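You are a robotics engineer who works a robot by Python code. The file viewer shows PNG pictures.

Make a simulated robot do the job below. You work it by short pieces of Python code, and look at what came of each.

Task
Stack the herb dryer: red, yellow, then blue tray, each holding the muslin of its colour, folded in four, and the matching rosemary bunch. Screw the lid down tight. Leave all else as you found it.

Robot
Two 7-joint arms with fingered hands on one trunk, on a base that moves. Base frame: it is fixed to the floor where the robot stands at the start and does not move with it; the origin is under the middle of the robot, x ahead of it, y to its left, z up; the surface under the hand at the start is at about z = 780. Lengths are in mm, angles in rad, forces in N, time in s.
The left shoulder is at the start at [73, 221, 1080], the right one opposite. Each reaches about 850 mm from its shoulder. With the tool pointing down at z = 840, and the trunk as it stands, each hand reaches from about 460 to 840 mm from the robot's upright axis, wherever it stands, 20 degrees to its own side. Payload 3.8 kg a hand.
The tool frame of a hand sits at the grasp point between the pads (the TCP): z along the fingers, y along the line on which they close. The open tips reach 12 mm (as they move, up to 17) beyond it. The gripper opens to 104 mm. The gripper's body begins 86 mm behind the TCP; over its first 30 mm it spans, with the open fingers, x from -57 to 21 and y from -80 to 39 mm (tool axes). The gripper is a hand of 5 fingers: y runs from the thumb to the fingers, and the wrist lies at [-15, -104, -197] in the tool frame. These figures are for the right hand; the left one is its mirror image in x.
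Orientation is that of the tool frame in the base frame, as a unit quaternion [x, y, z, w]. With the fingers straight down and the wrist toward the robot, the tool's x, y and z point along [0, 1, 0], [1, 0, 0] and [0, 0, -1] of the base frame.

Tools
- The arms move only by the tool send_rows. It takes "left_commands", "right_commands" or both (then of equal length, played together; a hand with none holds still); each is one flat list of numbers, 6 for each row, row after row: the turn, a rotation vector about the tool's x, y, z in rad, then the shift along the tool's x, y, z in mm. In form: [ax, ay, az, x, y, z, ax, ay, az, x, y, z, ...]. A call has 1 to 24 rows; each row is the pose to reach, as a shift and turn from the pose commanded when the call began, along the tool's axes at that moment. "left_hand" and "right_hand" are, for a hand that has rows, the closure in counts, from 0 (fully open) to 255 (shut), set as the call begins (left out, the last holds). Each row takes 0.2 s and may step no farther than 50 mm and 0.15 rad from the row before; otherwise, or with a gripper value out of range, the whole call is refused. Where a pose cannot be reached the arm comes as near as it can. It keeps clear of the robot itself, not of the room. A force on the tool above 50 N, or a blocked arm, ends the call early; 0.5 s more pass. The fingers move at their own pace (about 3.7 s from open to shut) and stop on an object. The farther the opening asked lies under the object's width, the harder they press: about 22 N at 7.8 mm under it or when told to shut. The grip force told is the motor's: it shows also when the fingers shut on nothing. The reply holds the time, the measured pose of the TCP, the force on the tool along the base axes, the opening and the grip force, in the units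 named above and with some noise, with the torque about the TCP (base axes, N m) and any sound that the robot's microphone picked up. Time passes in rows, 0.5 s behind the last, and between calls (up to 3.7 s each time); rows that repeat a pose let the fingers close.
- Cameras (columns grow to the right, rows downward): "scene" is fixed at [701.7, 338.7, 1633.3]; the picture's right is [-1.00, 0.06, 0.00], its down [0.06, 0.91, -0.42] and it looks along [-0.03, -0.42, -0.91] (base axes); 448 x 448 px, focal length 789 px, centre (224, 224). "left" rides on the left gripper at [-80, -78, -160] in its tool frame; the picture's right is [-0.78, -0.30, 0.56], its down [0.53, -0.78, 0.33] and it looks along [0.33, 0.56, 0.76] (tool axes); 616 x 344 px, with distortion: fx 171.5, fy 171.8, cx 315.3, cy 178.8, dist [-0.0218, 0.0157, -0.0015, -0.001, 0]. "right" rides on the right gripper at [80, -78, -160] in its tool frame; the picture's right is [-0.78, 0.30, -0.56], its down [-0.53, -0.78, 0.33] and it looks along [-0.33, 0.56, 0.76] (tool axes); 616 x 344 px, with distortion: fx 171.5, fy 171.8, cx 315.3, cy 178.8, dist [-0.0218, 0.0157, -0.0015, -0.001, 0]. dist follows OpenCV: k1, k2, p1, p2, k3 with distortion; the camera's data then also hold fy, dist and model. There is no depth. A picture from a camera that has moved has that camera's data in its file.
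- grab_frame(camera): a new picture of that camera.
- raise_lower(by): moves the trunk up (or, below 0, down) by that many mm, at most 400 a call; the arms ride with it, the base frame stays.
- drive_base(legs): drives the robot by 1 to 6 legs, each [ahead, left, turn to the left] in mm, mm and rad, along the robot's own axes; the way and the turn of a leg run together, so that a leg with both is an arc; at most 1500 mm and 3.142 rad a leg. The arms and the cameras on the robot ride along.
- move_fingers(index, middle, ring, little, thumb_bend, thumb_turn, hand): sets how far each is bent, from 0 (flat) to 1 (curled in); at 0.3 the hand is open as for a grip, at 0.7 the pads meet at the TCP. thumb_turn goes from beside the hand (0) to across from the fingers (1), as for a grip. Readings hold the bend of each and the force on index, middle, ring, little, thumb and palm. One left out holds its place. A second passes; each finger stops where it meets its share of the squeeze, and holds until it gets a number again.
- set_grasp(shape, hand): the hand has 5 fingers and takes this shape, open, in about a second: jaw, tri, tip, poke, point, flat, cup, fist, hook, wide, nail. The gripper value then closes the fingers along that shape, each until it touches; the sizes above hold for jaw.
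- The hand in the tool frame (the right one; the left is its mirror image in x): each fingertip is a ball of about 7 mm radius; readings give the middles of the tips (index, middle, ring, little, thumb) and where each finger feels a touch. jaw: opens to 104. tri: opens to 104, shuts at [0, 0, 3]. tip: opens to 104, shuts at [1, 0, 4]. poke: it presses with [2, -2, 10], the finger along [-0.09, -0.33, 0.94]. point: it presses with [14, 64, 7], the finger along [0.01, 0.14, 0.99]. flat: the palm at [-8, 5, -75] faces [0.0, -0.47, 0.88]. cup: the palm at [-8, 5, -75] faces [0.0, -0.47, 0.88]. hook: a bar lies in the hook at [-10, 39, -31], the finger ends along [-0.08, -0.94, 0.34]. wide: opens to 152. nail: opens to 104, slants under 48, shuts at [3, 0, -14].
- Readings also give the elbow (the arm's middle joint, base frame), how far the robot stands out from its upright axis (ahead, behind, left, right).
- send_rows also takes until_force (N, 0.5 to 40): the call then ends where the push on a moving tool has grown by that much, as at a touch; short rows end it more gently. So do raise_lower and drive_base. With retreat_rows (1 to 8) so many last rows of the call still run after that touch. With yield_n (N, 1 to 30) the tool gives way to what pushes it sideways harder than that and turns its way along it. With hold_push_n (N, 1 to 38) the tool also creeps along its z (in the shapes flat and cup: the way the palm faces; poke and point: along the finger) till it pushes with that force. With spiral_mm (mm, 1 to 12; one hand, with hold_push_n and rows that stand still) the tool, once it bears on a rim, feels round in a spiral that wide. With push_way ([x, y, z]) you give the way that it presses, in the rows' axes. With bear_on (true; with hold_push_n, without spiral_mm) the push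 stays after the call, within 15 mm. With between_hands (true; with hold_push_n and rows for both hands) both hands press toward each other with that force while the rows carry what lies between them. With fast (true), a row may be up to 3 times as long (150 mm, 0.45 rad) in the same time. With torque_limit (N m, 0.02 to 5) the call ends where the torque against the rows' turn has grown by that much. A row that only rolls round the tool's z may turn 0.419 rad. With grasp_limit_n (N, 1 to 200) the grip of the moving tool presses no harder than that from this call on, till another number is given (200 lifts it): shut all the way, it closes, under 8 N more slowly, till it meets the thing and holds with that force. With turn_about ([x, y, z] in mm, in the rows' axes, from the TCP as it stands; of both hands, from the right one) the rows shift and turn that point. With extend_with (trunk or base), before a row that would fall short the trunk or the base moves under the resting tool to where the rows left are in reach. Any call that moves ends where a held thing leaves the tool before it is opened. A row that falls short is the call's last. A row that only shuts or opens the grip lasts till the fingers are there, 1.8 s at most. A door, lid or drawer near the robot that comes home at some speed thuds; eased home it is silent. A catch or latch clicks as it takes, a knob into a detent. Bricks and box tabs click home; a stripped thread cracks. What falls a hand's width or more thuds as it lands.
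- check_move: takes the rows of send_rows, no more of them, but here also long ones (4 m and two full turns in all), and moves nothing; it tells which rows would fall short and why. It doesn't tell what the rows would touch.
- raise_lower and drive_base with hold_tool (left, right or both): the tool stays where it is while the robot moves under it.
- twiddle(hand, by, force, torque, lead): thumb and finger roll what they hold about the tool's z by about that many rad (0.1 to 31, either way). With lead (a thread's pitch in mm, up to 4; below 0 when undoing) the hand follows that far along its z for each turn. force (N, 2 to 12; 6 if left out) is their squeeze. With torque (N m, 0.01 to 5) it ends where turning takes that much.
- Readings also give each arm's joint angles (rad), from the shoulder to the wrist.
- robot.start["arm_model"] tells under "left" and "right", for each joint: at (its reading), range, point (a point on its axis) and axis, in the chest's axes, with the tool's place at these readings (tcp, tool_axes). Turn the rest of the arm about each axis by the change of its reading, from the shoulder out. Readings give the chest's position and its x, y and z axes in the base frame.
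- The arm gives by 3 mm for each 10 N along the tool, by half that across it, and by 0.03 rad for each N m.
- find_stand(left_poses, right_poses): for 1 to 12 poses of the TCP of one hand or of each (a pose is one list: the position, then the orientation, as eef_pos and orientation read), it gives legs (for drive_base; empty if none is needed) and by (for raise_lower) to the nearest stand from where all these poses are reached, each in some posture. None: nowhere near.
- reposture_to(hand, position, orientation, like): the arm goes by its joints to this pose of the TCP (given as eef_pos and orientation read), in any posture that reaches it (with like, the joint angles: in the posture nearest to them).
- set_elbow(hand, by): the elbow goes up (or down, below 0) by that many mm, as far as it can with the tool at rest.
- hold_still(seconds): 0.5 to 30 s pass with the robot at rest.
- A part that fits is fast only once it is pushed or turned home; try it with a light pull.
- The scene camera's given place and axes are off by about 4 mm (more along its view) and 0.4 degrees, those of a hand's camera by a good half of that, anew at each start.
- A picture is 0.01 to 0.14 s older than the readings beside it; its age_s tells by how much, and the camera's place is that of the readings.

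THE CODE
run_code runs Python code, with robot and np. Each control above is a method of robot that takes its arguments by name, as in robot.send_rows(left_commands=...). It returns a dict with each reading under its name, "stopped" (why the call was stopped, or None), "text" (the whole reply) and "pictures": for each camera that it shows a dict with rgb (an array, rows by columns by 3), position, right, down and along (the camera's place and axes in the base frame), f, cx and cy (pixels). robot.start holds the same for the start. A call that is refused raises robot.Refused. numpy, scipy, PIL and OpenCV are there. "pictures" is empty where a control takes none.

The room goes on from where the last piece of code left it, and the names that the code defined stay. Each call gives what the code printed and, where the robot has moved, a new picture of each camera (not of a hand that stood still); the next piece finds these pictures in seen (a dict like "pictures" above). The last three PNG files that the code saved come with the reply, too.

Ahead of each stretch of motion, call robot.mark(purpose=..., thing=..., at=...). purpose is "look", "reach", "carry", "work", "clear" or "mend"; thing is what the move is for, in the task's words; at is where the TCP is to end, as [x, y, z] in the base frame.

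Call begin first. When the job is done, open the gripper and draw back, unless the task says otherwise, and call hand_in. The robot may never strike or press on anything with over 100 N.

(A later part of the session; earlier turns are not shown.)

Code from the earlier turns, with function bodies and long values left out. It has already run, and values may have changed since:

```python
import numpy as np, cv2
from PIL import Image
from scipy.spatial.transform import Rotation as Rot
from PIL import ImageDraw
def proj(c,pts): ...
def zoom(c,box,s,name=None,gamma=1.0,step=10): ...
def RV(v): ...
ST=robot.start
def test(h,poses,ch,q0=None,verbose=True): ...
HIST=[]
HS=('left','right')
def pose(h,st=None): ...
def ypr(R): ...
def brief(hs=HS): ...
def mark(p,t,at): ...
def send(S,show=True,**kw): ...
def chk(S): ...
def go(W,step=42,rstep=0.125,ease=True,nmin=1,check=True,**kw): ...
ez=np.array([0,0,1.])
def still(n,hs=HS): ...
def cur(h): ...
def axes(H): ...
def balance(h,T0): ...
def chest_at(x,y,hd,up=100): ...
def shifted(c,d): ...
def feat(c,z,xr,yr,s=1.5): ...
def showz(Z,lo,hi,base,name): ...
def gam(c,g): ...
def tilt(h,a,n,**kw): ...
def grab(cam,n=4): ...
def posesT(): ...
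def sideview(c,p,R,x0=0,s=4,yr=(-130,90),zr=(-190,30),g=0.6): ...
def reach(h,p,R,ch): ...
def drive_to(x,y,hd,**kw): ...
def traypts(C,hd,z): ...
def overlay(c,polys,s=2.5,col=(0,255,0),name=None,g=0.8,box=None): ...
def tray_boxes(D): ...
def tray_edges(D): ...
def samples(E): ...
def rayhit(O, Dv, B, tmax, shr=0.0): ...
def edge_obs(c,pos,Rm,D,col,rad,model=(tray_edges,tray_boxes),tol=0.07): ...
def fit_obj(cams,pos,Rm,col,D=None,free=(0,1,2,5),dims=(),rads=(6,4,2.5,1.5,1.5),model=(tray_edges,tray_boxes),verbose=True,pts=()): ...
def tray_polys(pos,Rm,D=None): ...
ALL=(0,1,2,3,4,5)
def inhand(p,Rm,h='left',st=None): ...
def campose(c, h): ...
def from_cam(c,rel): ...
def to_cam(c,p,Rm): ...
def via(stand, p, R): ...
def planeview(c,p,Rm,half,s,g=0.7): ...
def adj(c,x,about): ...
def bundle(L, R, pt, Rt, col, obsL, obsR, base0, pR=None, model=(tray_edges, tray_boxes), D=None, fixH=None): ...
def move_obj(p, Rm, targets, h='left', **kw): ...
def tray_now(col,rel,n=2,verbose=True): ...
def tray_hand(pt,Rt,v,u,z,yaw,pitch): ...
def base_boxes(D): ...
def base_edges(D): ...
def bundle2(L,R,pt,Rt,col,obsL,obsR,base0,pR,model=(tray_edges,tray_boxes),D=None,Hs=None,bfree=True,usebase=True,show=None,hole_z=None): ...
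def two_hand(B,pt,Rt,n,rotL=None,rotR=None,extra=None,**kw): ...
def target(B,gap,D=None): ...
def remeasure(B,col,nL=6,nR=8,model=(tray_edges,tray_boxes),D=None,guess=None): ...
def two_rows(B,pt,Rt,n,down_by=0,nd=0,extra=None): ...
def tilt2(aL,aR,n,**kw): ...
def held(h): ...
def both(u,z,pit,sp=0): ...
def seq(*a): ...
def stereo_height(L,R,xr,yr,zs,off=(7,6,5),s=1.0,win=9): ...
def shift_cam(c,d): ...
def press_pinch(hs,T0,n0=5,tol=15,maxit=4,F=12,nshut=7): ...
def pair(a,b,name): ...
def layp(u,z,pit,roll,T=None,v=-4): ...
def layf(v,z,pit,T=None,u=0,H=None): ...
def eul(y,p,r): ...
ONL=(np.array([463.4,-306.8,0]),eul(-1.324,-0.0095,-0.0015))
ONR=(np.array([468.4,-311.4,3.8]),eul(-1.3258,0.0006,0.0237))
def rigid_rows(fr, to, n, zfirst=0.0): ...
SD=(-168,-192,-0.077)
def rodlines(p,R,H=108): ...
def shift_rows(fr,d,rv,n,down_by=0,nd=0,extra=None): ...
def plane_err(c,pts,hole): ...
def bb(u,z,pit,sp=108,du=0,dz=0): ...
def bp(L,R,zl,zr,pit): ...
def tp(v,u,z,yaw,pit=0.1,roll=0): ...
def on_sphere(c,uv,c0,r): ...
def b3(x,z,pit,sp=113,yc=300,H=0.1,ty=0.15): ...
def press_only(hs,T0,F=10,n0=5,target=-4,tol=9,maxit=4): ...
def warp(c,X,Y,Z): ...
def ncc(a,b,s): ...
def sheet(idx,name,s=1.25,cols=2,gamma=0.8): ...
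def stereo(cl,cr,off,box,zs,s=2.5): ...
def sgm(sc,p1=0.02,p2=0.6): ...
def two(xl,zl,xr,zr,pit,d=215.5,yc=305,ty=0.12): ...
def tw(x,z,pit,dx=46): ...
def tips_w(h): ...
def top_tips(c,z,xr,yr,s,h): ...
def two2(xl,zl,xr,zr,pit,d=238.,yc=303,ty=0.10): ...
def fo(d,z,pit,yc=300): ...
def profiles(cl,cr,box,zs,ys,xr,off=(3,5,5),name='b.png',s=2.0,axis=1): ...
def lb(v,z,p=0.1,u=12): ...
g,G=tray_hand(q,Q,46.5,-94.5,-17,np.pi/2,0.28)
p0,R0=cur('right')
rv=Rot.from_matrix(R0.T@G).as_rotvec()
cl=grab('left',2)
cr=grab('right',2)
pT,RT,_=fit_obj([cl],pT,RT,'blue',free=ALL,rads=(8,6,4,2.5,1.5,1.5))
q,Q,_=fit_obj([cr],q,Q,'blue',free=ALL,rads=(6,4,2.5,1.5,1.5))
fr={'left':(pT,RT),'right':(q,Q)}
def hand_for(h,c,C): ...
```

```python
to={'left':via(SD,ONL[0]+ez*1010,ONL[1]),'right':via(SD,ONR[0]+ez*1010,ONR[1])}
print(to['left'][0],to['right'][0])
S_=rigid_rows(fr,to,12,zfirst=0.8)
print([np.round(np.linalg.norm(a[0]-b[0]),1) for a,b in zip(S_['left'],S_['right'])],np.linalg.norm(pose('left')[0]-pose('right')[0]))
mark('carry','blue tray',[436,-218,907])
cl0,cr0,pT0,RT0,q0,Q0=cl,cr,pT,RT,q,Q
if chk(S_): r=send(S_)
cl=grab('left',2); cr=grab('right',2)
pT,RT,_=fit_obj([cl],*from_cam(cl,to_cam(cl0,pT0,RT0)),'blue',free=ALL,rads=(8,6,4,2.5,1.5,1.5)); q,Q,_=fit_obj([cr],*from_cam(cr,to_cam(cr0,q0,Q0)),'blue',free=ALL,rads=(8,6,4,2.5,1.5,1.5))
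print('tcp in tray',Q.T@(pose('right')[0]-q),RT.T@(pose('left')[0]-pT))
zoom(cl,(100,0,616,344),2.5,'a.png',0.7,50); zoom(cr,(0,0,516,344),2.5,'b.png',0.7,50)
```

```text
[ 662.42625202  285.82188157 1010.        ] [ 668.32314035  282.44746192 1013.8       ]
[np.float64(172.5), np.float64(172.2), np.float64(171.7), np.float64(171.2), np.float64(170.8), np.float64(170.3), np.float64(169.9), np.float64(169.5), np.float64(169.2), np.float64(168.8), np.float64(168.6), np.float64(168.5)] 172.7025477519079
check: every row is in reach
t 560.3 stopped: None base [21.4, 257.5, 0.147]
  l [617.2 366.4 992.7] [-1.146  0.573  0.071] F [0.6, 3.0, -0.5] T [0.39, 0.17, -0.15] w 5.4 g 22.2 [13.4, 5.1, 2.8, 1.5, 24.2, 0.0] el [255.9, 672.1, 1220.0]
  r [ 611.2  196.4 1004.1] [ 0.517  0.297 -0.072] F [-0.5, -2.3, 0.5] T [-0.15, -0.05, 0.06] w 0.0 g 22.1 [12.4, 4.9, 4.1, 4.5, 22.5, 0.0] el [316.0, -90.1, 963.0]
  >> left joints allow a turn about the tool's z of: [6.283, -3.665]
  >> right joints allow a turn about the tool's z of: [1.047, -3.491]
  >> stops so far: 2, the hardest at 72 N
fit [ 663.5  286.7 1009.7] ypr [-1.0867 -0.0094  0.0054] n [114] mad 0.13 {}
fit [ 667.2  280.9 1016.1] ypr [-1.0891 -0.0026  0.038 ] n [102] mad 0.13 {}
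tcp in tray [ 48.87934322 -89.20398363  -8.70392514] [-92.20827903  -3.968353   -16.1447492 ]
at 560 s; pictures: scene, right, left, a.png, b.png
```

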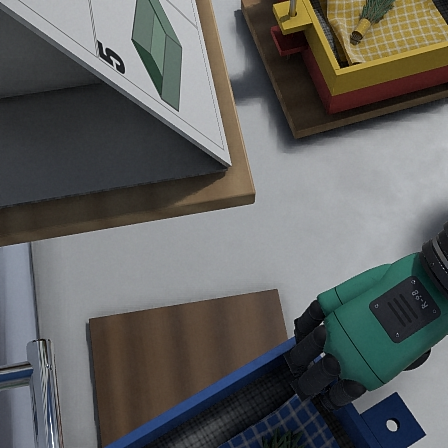

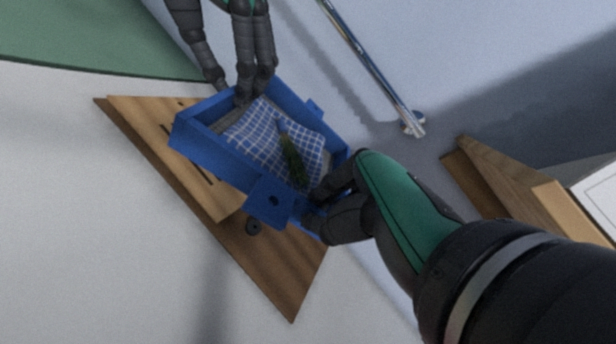

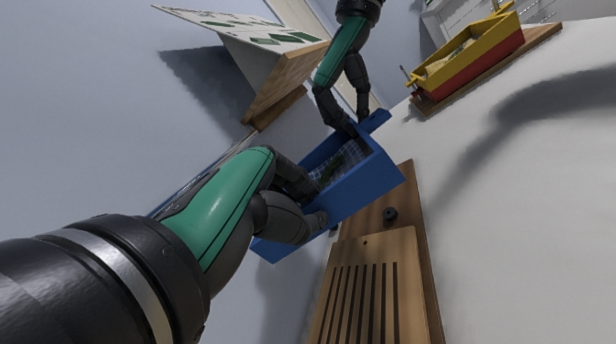

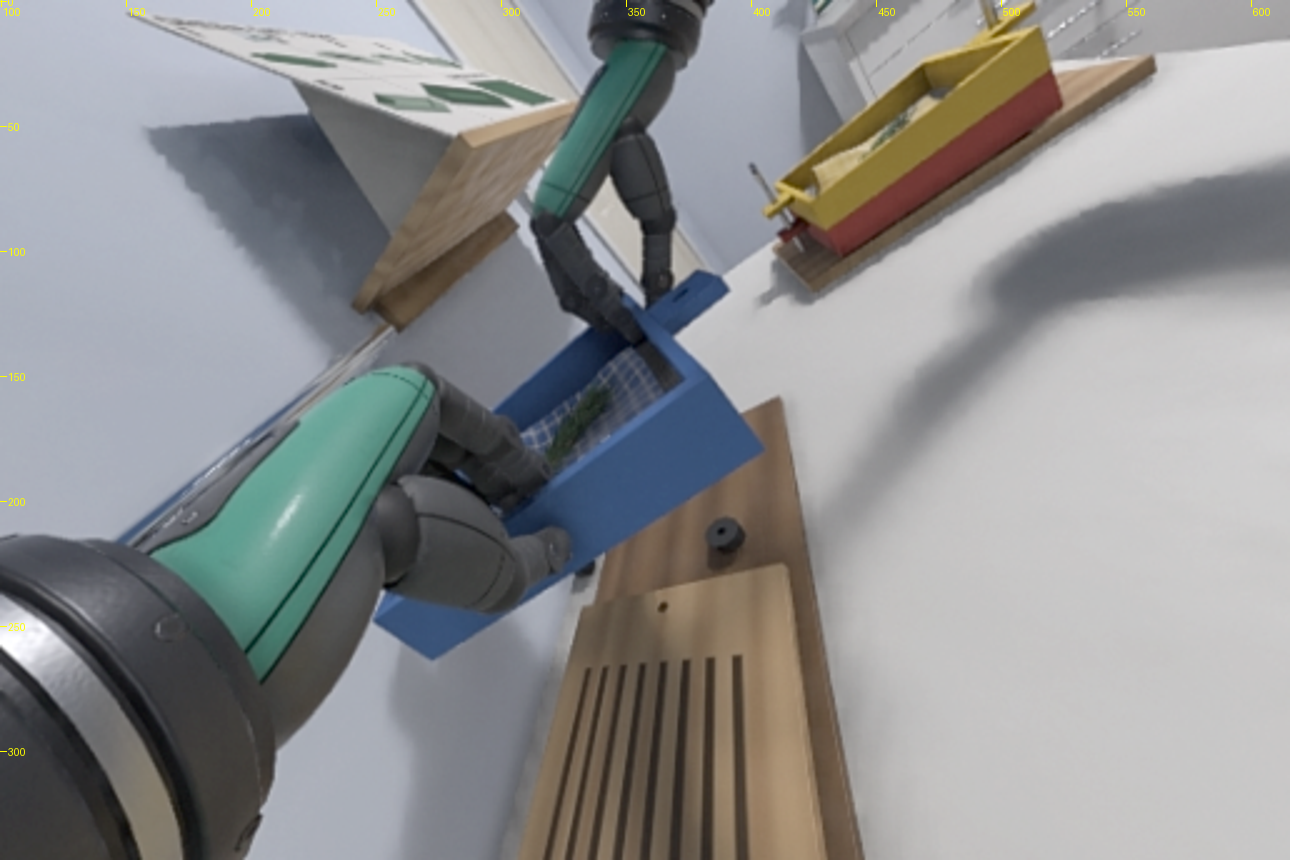

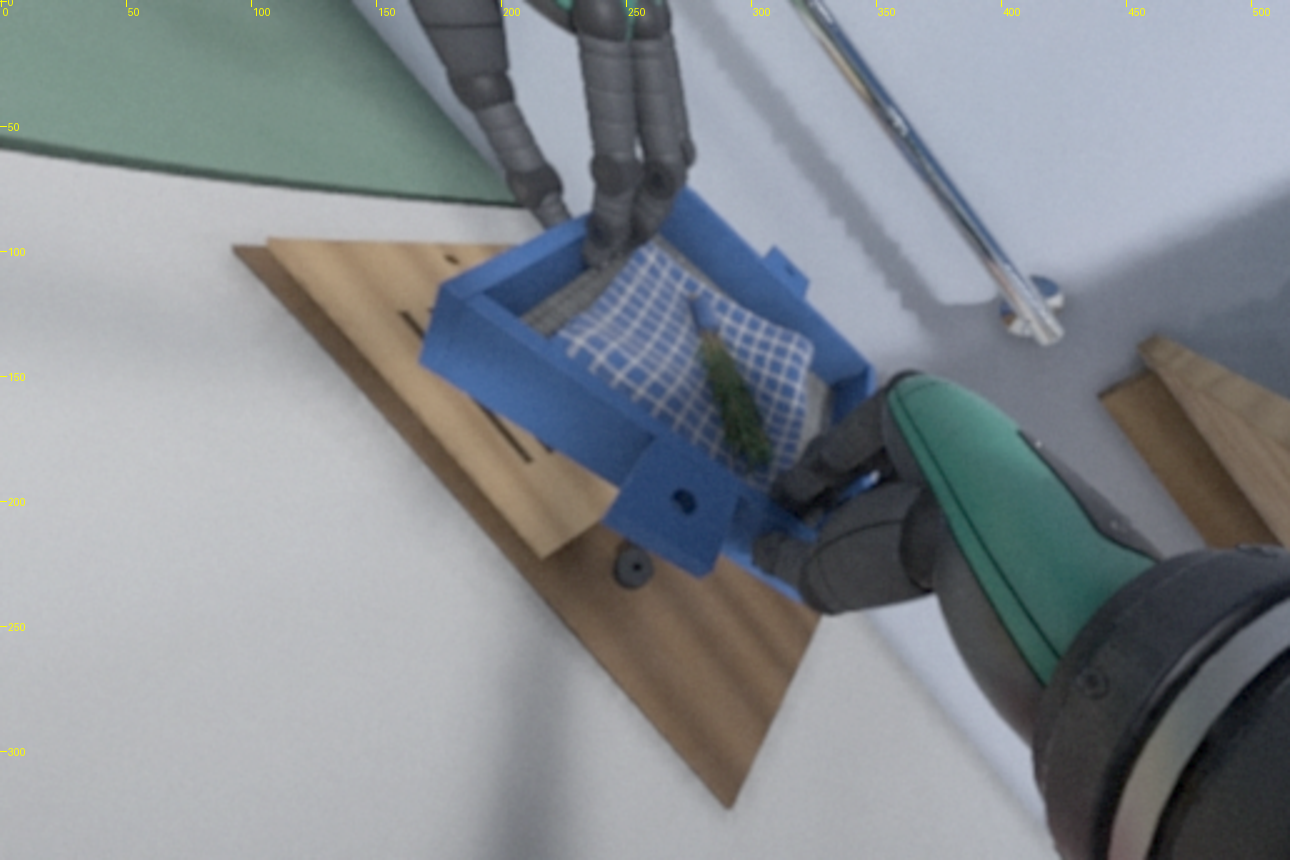

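```python
cl0,cr0,pT0,RT0,q0,Q0=cl,cr,pT,RT,q,Q
LIDL,LIDR=cl,cr
mark('carry','blue tray',[436,-218,907])
r=drive_to(*SD)
cl=grab('left',3); cr=grab('right',3)
pT,RT,_=fit_obj([cl],*from_cam(cl,to_cam(cl0,pT0,RT0)),'blue',free=ALL,rads=(8,6,4,2.5,1.5,1.5)); q,Q,_=fit_obj([cr],*from_cam(cr,to_cam(cr0,q0,Q0)),'blue',free=ALL,rads=(8,6,4,2.5,1.5,1.5))
aL,AL,_=fit_obj([cl],ONL[0]+ez*885,ONL[1],'yellow',free=ALL,rads=(8,6,4,2.5,1.5,1.5)); aR,AR,_=fit_obj([cr],ONR[0]+ez*885,ONR[1],'yellow',free=ALL,rads=(8,6,4,2.5,1.5,1.5))
def herr(p,Pm,a,A,hz=67):
    return [np.round(A.T@(p+Pm@np.array([0,s*116,-8.])-a)-[0,s*116,hz],1) for s in (1,-1)]
print('L',herr(pT,RT,aL,AL)); print('R',herr(q,Q,aR,AR))
zoom(cl,(200,60,520,344),4,'a.png',0.7,50); zoom(cr,(120,60,440,344),4,'b.png',0.7,50)
```

```text
t 564.0 stopped: None base [-157.2, -197.4, -0.082]
  l [ 436.2 -221.1  991.9] [-1.375  0.576  0.072] F [1.0, 2.7, -0.9] T [0.41, 0.02, -0.11] w 5.3 g 21.4 [13.4, 6.3, 3.1, 1.1, 24.2, 0.1] el [155.0, 158.1, 1219.9]
  r [ 392.5 -384.7 1002.9] [ 0.292  0.294 -0.072] F [-1.2, -1.7, 0.0] T [-0.13, -0.02, 0.09] w 0.0 g 22.2 [13.2, 3.2, 4.2, 3.2, 22.7, 0.0] el [40.1, -598.1, 962.1]
  >> stops so far: 2, the hardest at 72 N
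fit [ 464.4 -309.7 1010.3] ypr [-1.3083 -0.0142  0.0136] n [106] mad 0.15 {}
fit [ 467.  -315.7 1016.5] ypr [-1.3117 -0.0088  0.0449] n [100] mad 0.15 {}
fit [ 460.6 -306.   885.7] ypr [-1.3216  0.0002 -0.0177] n [129] mad 0.13 {}
fit [ 467.9 -310.6  890.5] ypr [-1.3301 -0.0006  0.0062] n [81] mad 0.13 {}
L [array([ 3. ,  0.7, 53.2]), array([ 6.1,  0.8, 45.9])]
R [array([ 2.7, -1.1, 55.5]), array([ 7.1, -0.9, 46.5])]
at 564 s; pictures: scene, right, left, a.png, b.png
```

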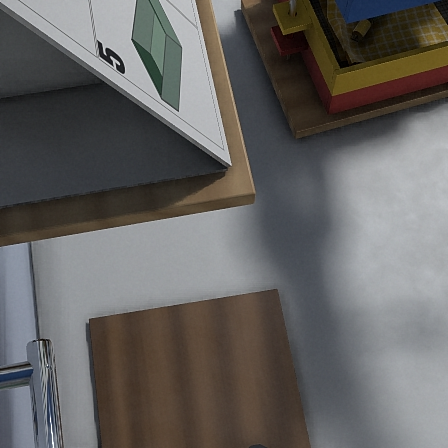

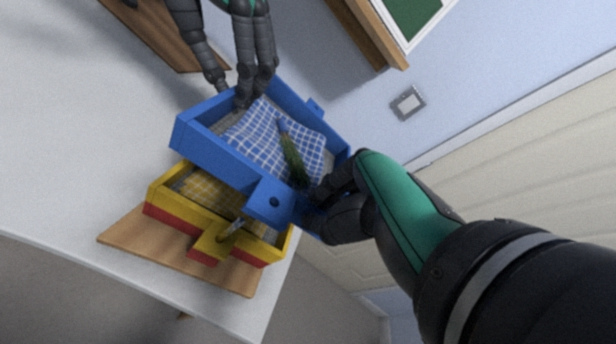

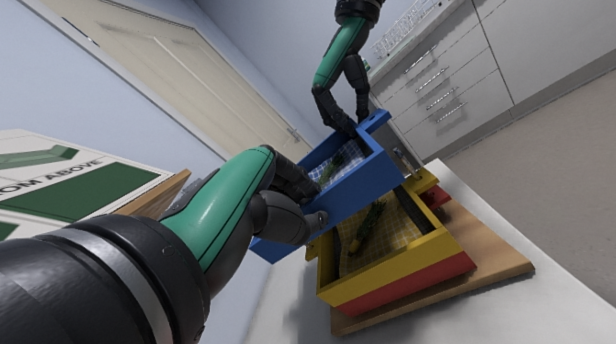

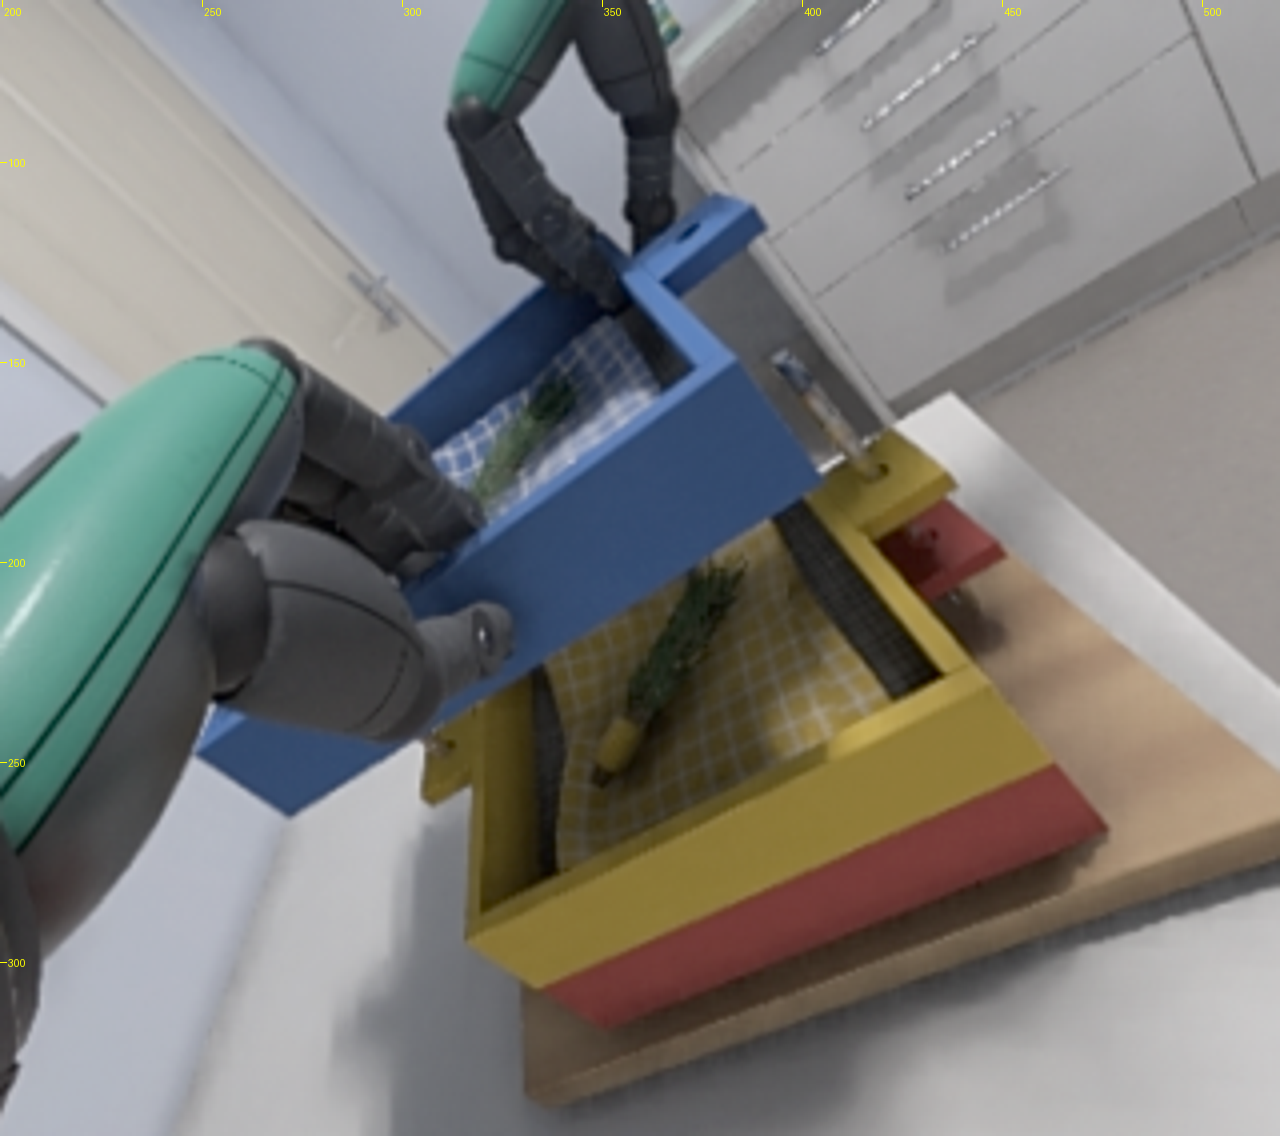

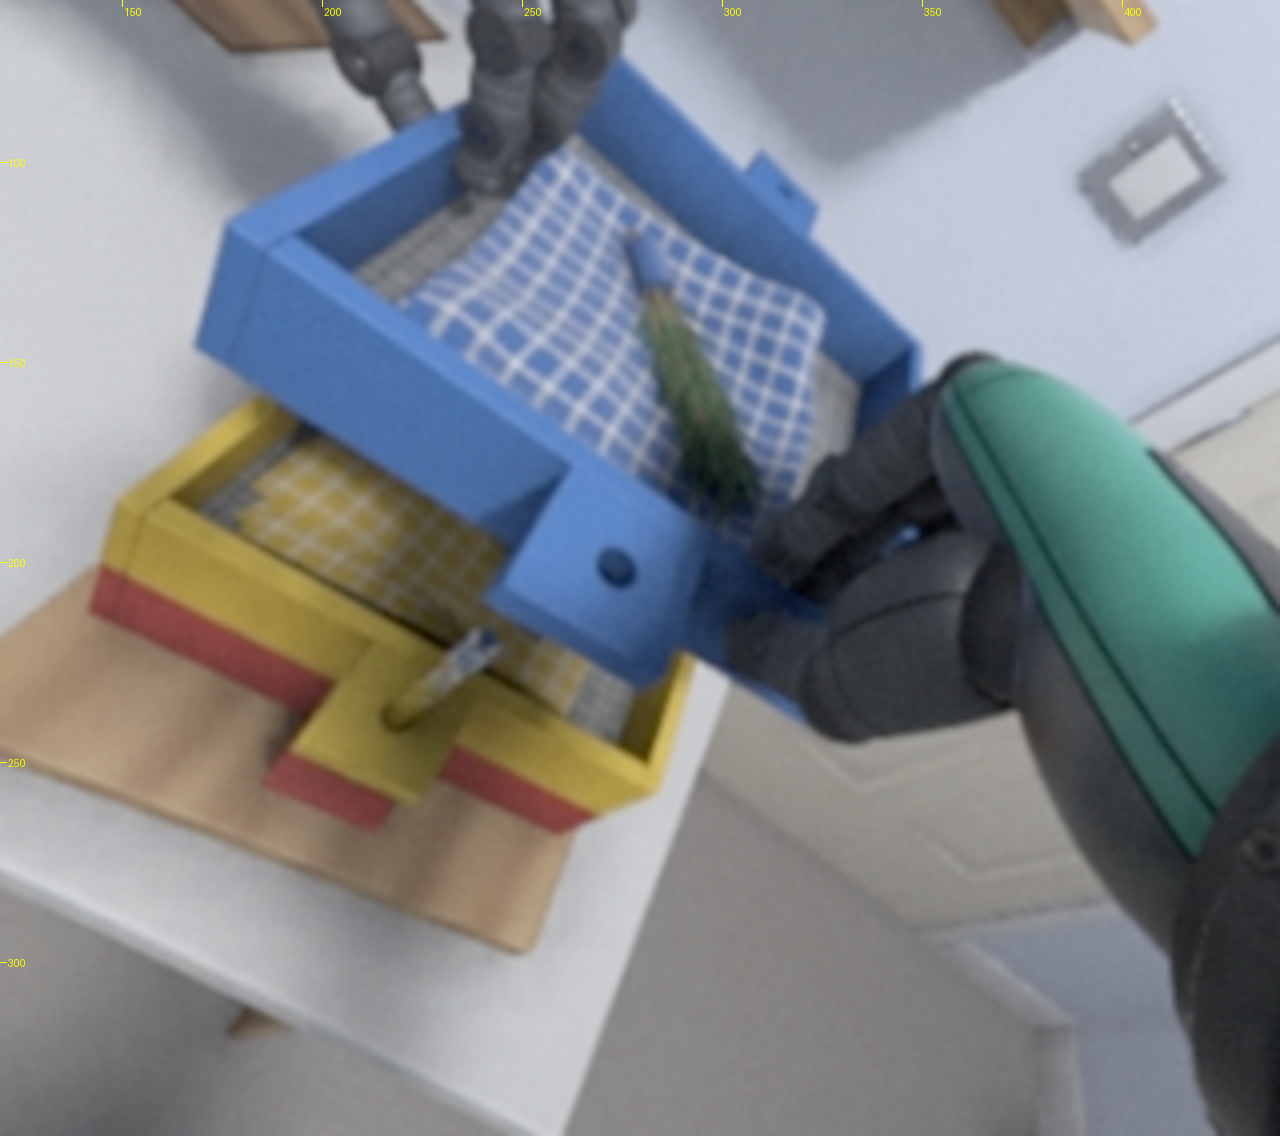

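```python
def corr(gap):
    ds=[];rvs=[]
    for p,Pm,a,A in ((pT,RT,aL,AL),(q,Q,aR,AR)):
        ds.append(a+A@np.array([0,0,67+8+gap])-p); rvs.append(Rot.from_matrix(A@Pm.T).as_rotvec())
    print(np.round(ds,1),np.round(rvs,4)); return np.mean(ds,0),np.mean(rvs,0)
d,rv=corr(10)
S_=shift_rows({'left':pT,'right':q},np.array([d[0],d[1],-18.]),rv,3,down_by=-d[2]-18,nd=3,extra={'left':[0.2,0.8,0],'right':[-0.2,-0.8,0]})
cl0,cr0,pT0,RT0,q0,Q0=cl,cr,pT,RT,q,Q
if chk(S_): r=send(S_)
def meas(n=3):
    global cl,cr,pT,RT,q,Q,aL,AL,aR,AR,cl0,cr0,pT0,RT0,q0,Q0
    cl=grab('left',n); cr=grab('right',n)
    pT,RT,_=fit_obj([cl],*from_cam(cl,to_cam(cl0,pT0,RT0)),'blue',free=ALL,rads=(6,4,2.5,1.5,1.5)); q,Q,_=fit_obj([cr],*from_cam(cr,to_cam(cr0,q0,Q0)),'blue',free=ALL,rads=(6,4,2.5,1.5,1.5))
    aL,AL,_=fit_obj([cl],aL,AL,'yellow',free=ALL,rads=(4,2.5,1.5,1.5)); aR,AR,_=fit_obj([cr],aR,AR,'yellow',free=ALL,rads=(4,2.5,1.5,1.5))
    print('L',herr(pT,RT,aL,AL)); print('R',herr(q,Q,aR,AR))
    cl0,cr0,pT0,RT0,q0,Q0=cl,cr,pT,RT,q,Q
meas()
def show_hole(c,p,Pm,s,box,sc=10):
    im=zoom(c,box,sc,None,0.7,10); d=ImageDraw.Draw(im)
    for z,col,rad in ((0,(255,0,0),5),(-8,(255,128,0),5),(-18,(0,255,0),4),(-38,(0,255,0),4)):
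        th=np.linspace(0,2*np.pi,25); uv=proj(c,p+np.stack([rad*np.cos(th),s*116+rad*np.sin(th),np.full(25,z)],-1)@Pm.T)
        d.line([((u-box[0]+0.5)*sc,(v-box[1]+0.5)*sc) for u,v in uv],fill=col)
    return im
a=show_hole(cl,pT,RT,-1,(350,100,420,170)); b=show_hole(cr,q,Q,-1,(225,180,295,250))
im=Image.new('RGB',(1410,700)); im.paste(a,(0,0)); im.paste(b,(710,0)); im.save('a.png')
cs=grab('scene',3); zoom(cs,(250,0,350,70),10,'b.png',0.7,10)
```

```text
[[ -2.3   4.  -39.5]
 [  0.4   5.1 -41. ]] [[ 0.006   0.034  -0.0136]
 [-0.0017  0.0395 -0.0186]]
check: every row is in reach
t 565.7 stopped: None base [-157.1, -197.2, -0.082]
  l [ 436.3 -215.9  953.1] [-1.372  0.566  0.034] F [-0.3, -1.8, -1.1] T [0.51, 0.01, -0.21] w 5.3 g 22.2 [14.2, 6.7, 2.4, 2.8, 22.5, 0.0] el [163.0, 158.0, 1193.9]
  r [ 390.1 -379.5  964.7] [ 0.277  0.257 -0.065] F [0.5, 1.8, 0.8] T [-0.03, 0.03, 0.11] w 0.0 g 21.7 [14.5, 4.1, 4.4, 1.6, 22.0, 0.0] el [30.1, -596.1, 949.9]
  >> left joints allow a turn about the tool's z of: [6.283, -3.665]
  >> right joints allow a turn about the tool's z of: [1.047, -3.491]
  >> stops so far: 2, the hardest at 72 N
fit [ 463.6 -305.3  969.3] ypr [-1.3247 -0.0013 -0.022 ] n [105] mad 0.13 {}
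fit [ 466.3 -311.5  975.5] ypr [-1.3315  0.0081  0.0105] n [100] mad 0.19 {}
fit [ 461.4 -305.5  885.2] ypr [-1.3182  0.0008 -0.0151] n [84] mad 0.10 {}
fit [ 467.7 -310.8  889.9] ypr [-1.3302  0.003   0.009 ] n [72] mad 0.12 {}
L [array([1. , 0.8, 8.4]), array([-0.5,  0.8, 10. ])]
R [array([ 0.3, -0.7, 10.8]), array([-0. , -0.7, 10.4])]
at 566 s; pictures: scene, right, left, a.png, b.png
```

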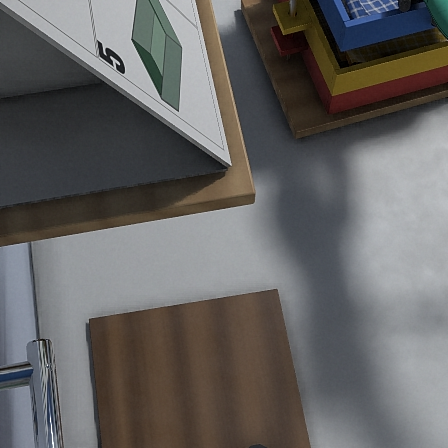

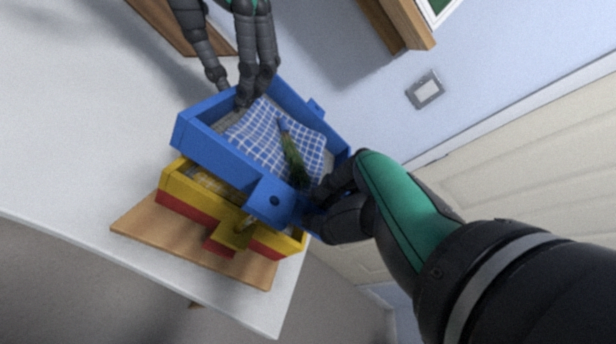

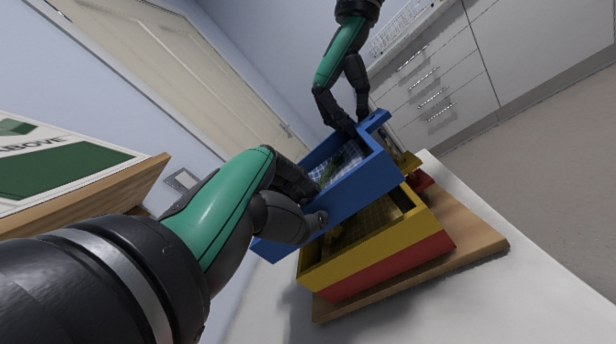

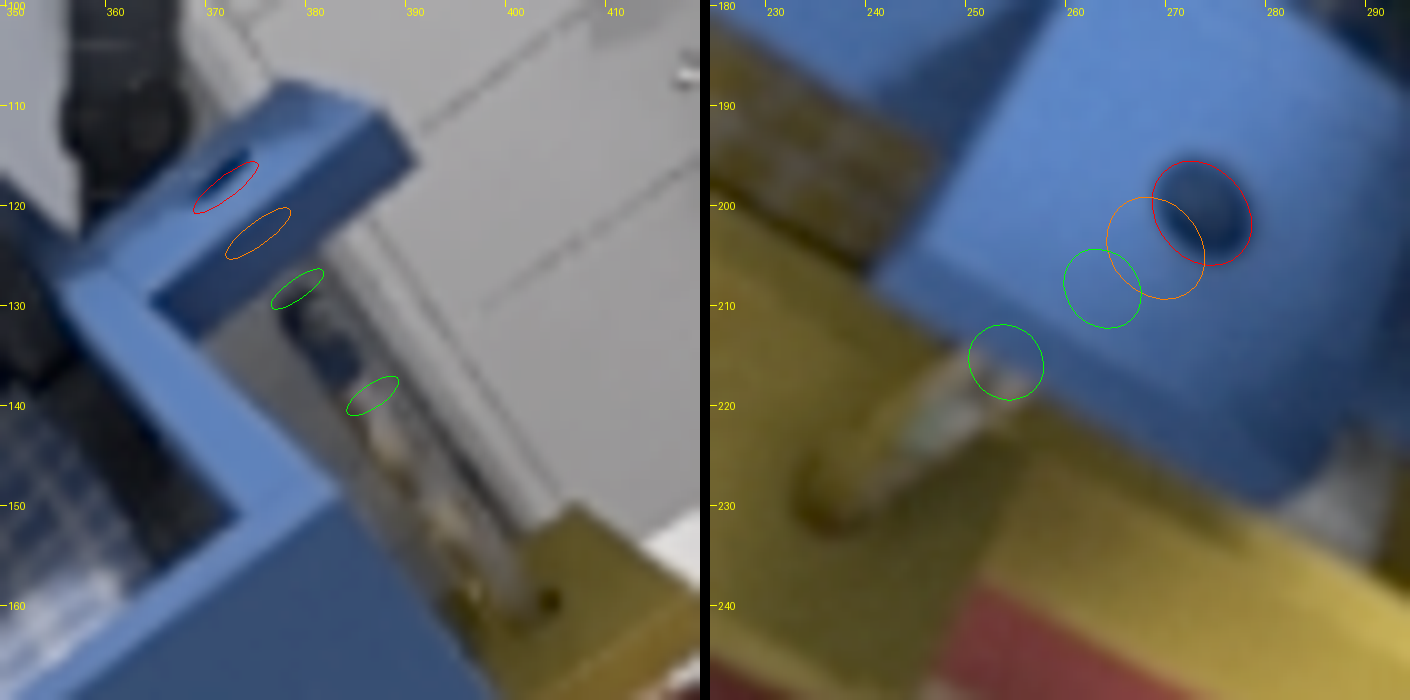

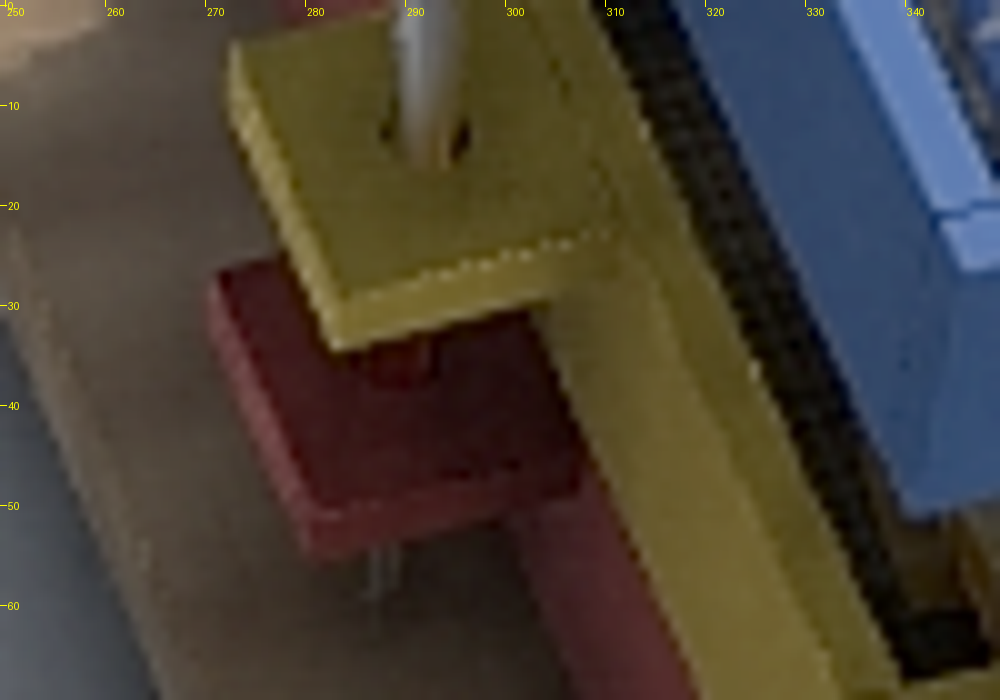

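```python
dn=-(AL[:,2]+AR[:,2]); dn/=np.linalg.norm(dn); print(dn)
dn=np.array([0,0,-1.])*0.5+dn*0.5
mark('carry','blue tray',[436,-216,909])
S_={h:[(cur(h)[0]+dn*z+np.array([0,0.15,0]),cur(h)[1]) for z in (4,8,11,14,17,20,24,28)] for h in HS}
r=send(S_,until_force=3.5)
meas(2)
a=show_hole(cl,pT,RT,-1,(340,90,410,160)); b=show_hole(cr,q,Q,-1,(235,165,305,235)); c=show_hole(cr,q,Q,1,(295,85,335,125),17)
im=Image.new('RGB',(1410,1400)); im.paste(a,(0,0)); im.paste(b,(710,0)); im.paste(c,(0,710)); im.save('a.png')
```

```text
[-0.00341152  0.0010373  -0.99999364]
t 568.2 stopped: stopped in row 8 (right hand): the force on the tool changed by as much as was asked; the commanded pose now lies on the row's line, as far along as the tool got base [-157.2, -197.2, -0.082]
  l [ 436. -216.  927.] [-1.372  0.566  0.034] F [-0.4, -0.3, -0.4] T [0.4, -0.03, -0.21] w 6.0 g 22.2 [13.0, 6.2, 2.1, 4.6, 23.2, 0.0] el [168.0, 156.9, 1176.9]
  r [ 390.  -379.6  939.6] [ 0.277  0.26  -0.068] F [1.4, 1.2, 1.2] T [-0.14, -0.06, 0.02] w 0.0 g 22.1 [14.6, 4.2, 4.7, 2.9, 21.1, 0.0] el [17.9, -597.0, 941.0]
  >> left joints allow a turn about the tool's z of: [6.283, -3.665]
  >> right joints allow a turn about the tool's z of: [1.222, -3.491]
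  >> stops so far: 2, the hardest at 72 N
  >> stopped in row 8 (right hand): the force on the tool changed by as much as was asked; the commanded pose now lies on the row's line, as far along as the tool got
fit [ 463.1 -304.9  943.9] ypr [-1.3223 -0.0116 -0.023 ] n [105] mad 0.10 {}
fit [ 466.  -311.4  950.2] ypr [-1.3285  0.0021  0.0137] n [97] mad 0.18 {}
fit [ 462.1 -305.3  884.6] ypr [-1.321   0.0054 -0.0217] n [71] mad 0.11 {}
fit [ 467.8 -310.8  889.3] ypr [-1.3312  0.0018  0.0059] n [65] mad 0.17 {}
L [array([ -0.1,  -0.2, -15.9]), array([ -0.5,  -0.1, -15.6])]
R [array([ -0.3,  -1.5, -13.2]), array([  0.3,  -1.4, -15. ])]
at 568 s; pictures: scene, right, left, a.png
```

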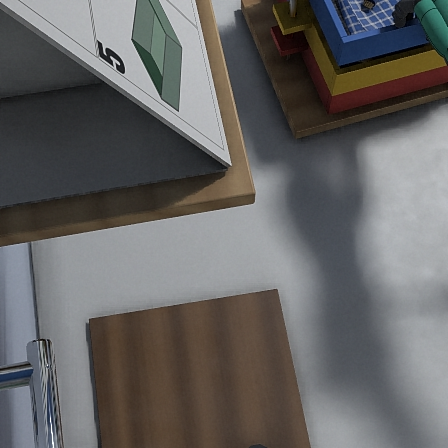

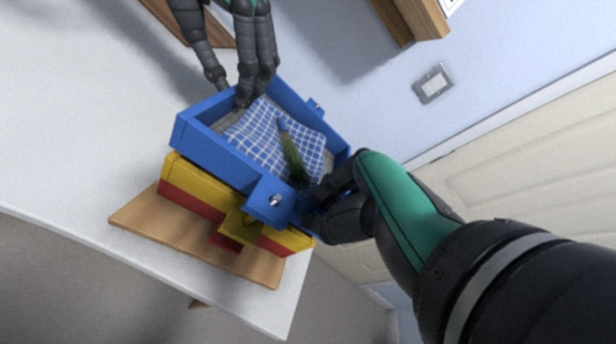

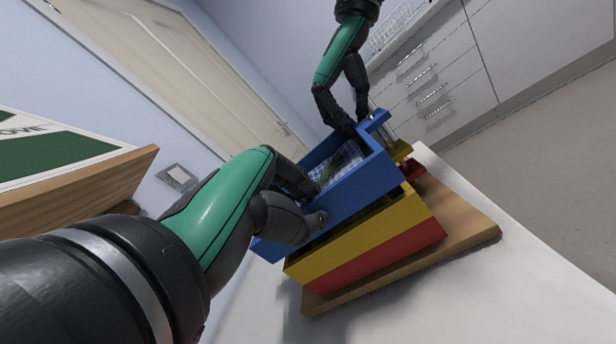

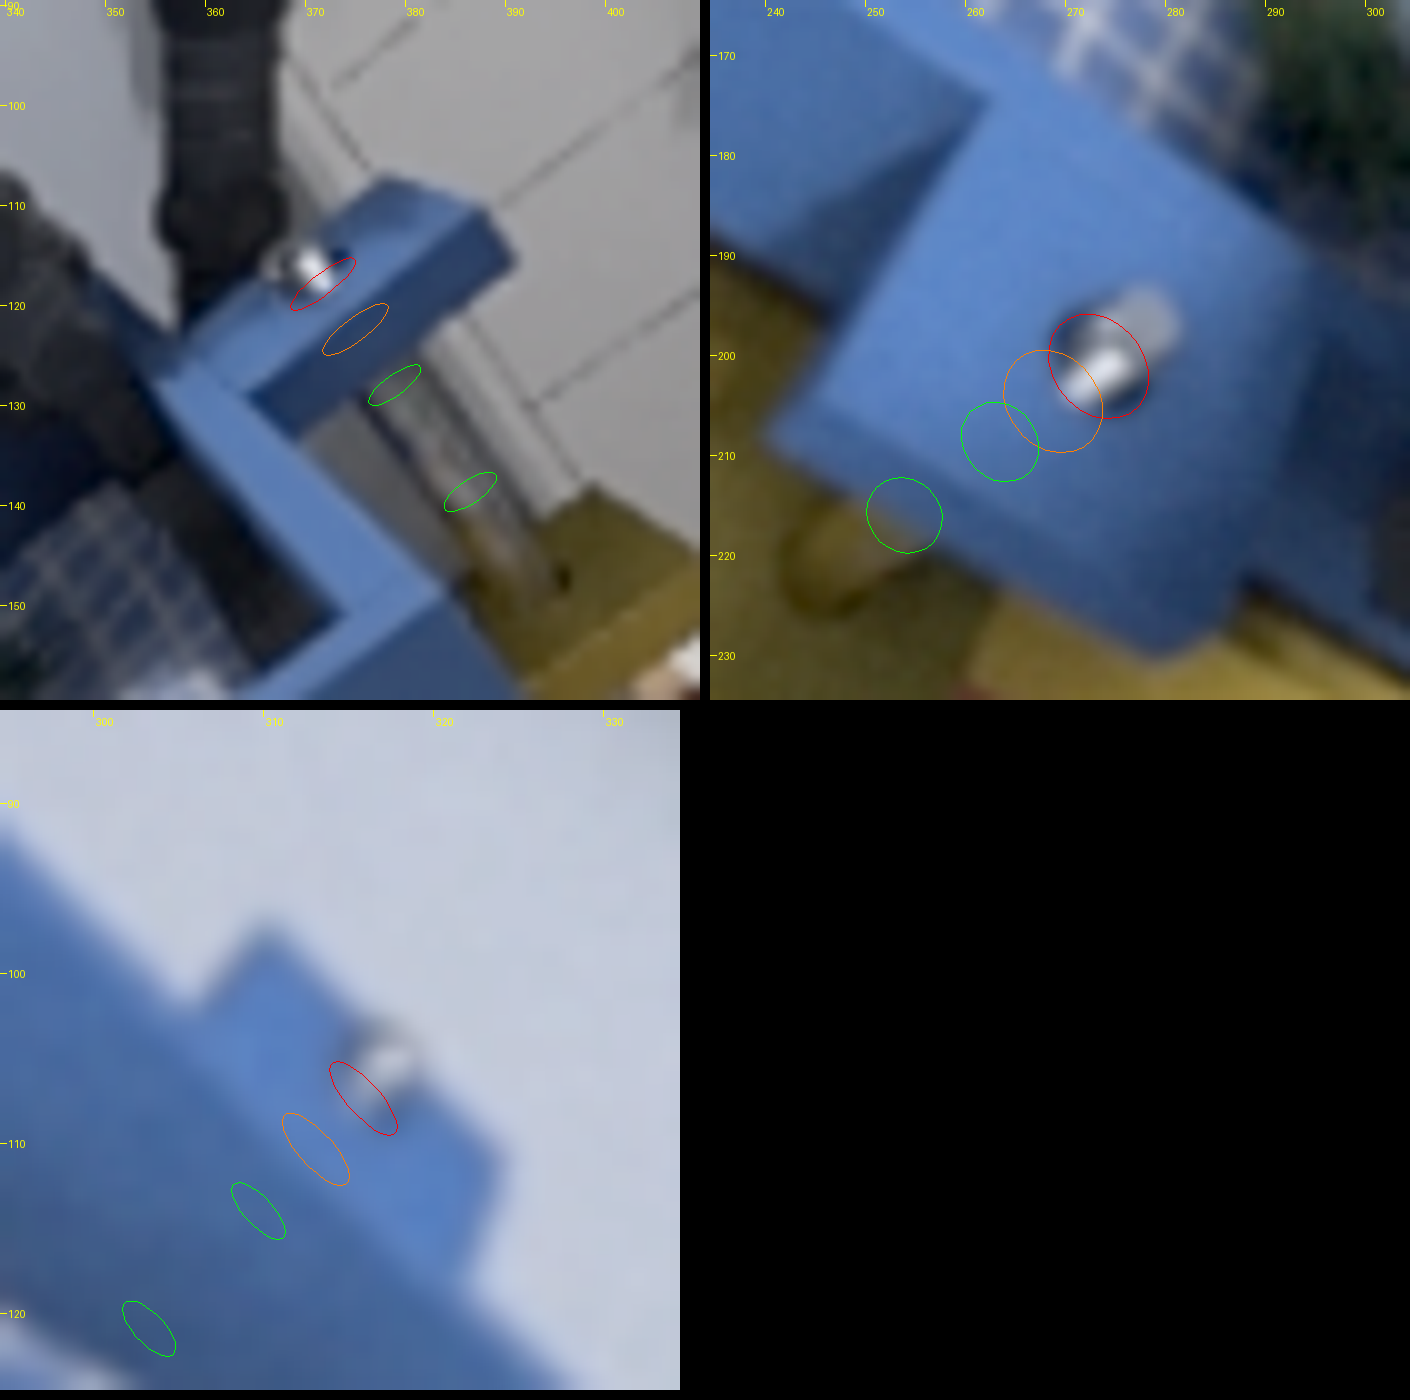

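```python
S_={h:[(cur(h)[0]+dn*z+np.array([0.5,0.1,0]),cur(h)[1]) for z in (4,8,12,15,18,20,22,23.5)] for h in HS}
r=send(S_,until_force=5)
meas(2)
print(AL.T@(pT-aL),AR.T@(q-aR))
zoom(cl,(230,80,480,330),5,'a.png',0.7,50)
```

```text
t 569.3 stopped: stopped in row 3 (right hand): the force on the tool changed by as much as was asked; the commanded pose now lies on the row's line, as far along as the tool got base [-157.1, -197.2, -0.082]
  l [ 436.  -215.8  925.9] [-1.371  0.563  0.032] F [-0.4, 0.5, -1.4] T [0.39, 0.01, -0.14] w 6.0 g 21.8 [13.5, 5.8, 3.0, 3.7, 24.0, 0.0] el [167.9, 156.9, 1175.9]
  r [ 390.1 -379.4  938.7] [ 0.276  0.259 -0.064] F [2.4, 0.5, -0.1] T [-0.15, -0.01, 0.01] w 0.0 g 22.2 [15.9, 4.0, 4.3, 3.1, 21.3, 0.0] el [17.0, -597.2, 940.8]
  >> left joints allow a turn about the tool's z of: [6.283, -3.665]
  >> right joints allow a turn about the tool's z of: [1.222, -3.491]
  >> stops so far: 2, the hardest at 72 N
  >> stopped in row 3 (right hand): the force on the tool changed by as much as was asked; the commanded pose now lies on the row's line, as far along as the tool got
fit [ 463.3 -304.6  942.8] ypr [-1.3204 -0.0075 -0.0251] n [107] mad 0.14 {}
fit [ 466.2 -311.   948.9] ypr [-1.3264  0.0085  0.0109] n [98] mad 0.18 {}
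fit [ 462.1 -305.2  884.9] ypr [-1.3212  0.0042 -0.0222] n [72] mad 0.11 {}
fit [ 467.7 -310.7  889.8] ypr [-1.3306  0.0042  0.007 ] n [64] mad 0.12 {}
L [array([ -0.5,  -0. , -17.4]), array([ -0.4,   0. , -16.7])]
R [array([ -0.9,  -1.1, -15.3]), array([  0.1,  -1. , -16.3])]
[-0.56505232  0.02032297 57.90462435] [-0.35122993 -1.10227931 59.19802308]
at 569 s; pictures: scene, a.png
```

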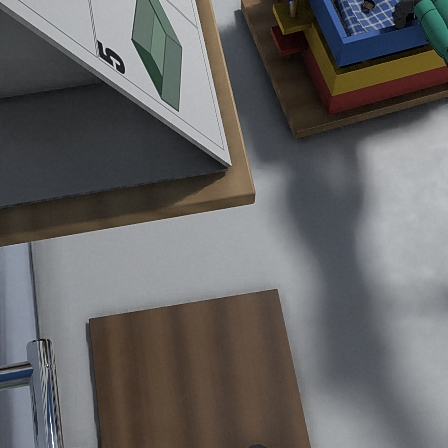

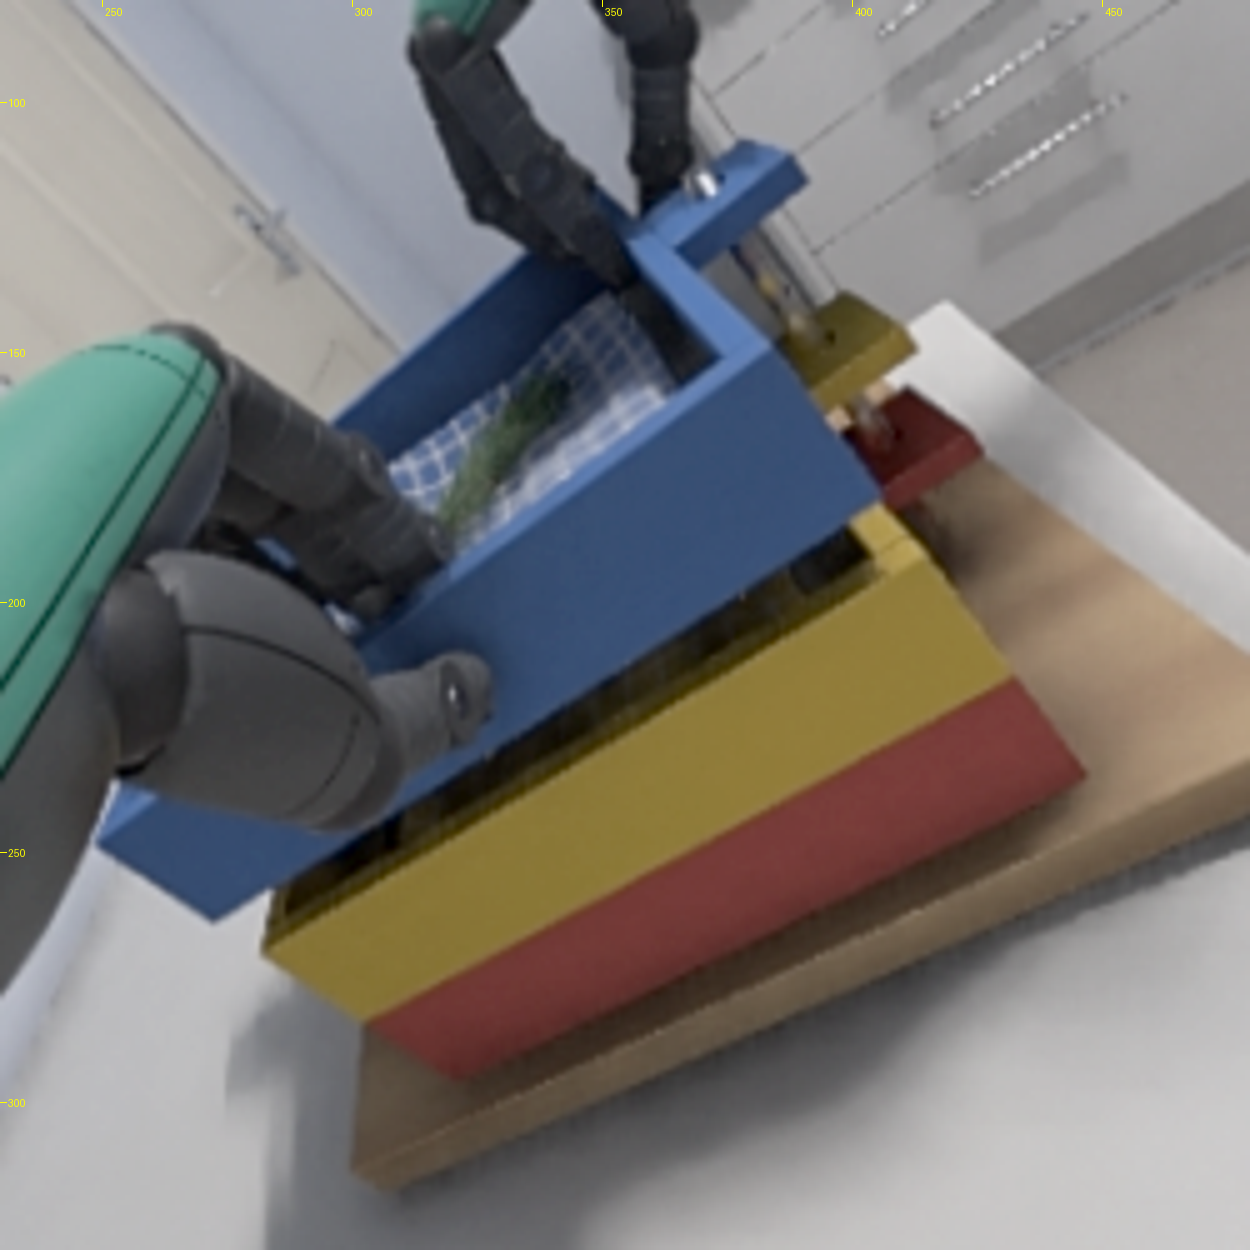

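```python
u_=AR[:,1]
S_={h:[(cur(h)[0]+dn*z+u_*1.1,cur(h)[1]) for z in (-0.3,2,5,9,13,16,18,20,22)] for h in HS}
r=send(S_,until_force=5)
meas(2)
print(AL.T@(pT-aL),AR.T@(q-aR))
zoom(cl,(230,80,480,330),5,'a.png',0.7,50)
```

```text
t 571.7 stopped: stopped in row 9 (left hand): the force on the tool changed by as much as was asked; the commanded pose now lies on the row's line, as far along as the tool got base [-157.2, -197.2, -0.082]
  l [ 436.9 -215.5  909.5] [-1.372  0.564  0.034] F [-1.0, 0.7, 0.6] T [0.39, 0.03, -0.23] w 6.0 g 22.2 [13.7, 6.1, 2.8, 3.9, 24.7, 0.0] el [170.0, 154.8, 1165.0]
  r [ 391.1 -379.4  921.1] [ 0.276  0.259 -0.064] F [0.5, 0.4, 1.4] T [-0.09, -0.08, 0.02] w 0.0 g 21.4 [15.2, 3.7, 4.5, 3.0, 22.0, 0.0] el [9.9, -597.1, 935.0]
  >> left joints allow a turn about the tool's z of: [6.283, -3.665]
  >> right joints allow a turn about the tool's z of: [1.745, -3.491]
  >> stops so far: 2, the hardest at 72 N
  >> stopped in row 9 (left hand): the force on the tool changed by as much as was asked; the commanded pose now lies on the row's line, as far along as the tool got
fit [ 463.8 -304.7  926.1] ypr [-1.3224  0.     -0.019 ] n [104] mad 0.08 {}
fit [ 467.5 -310.7  932. ] ypr [-1.3292  0.0115  0.0159] n [98] mad 0.14 {}
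fit [ 463.4 -304.9  889.9] ypr [-1.2946 -0.1155  0.0085] n [77] mad 0.11 {}
fit [ 467.7 -311.   889.3] ypr [-1.3279  0.0069  0.0126] n [48] mad 0.06 {}
L [array([  6.1,   0.4, -42.6]), array([  0.2,   0.6, -35.5])]
R [array([ -0.5,   0.3, -31.8]), array([ -0.8,   0.4, -32.6])]
[ 4.05454706  0.68493977 35.89645338] [-0.63794478  0.35337821 42.77070386]
at 572 s; pictures: scene, right, left, a.png
```

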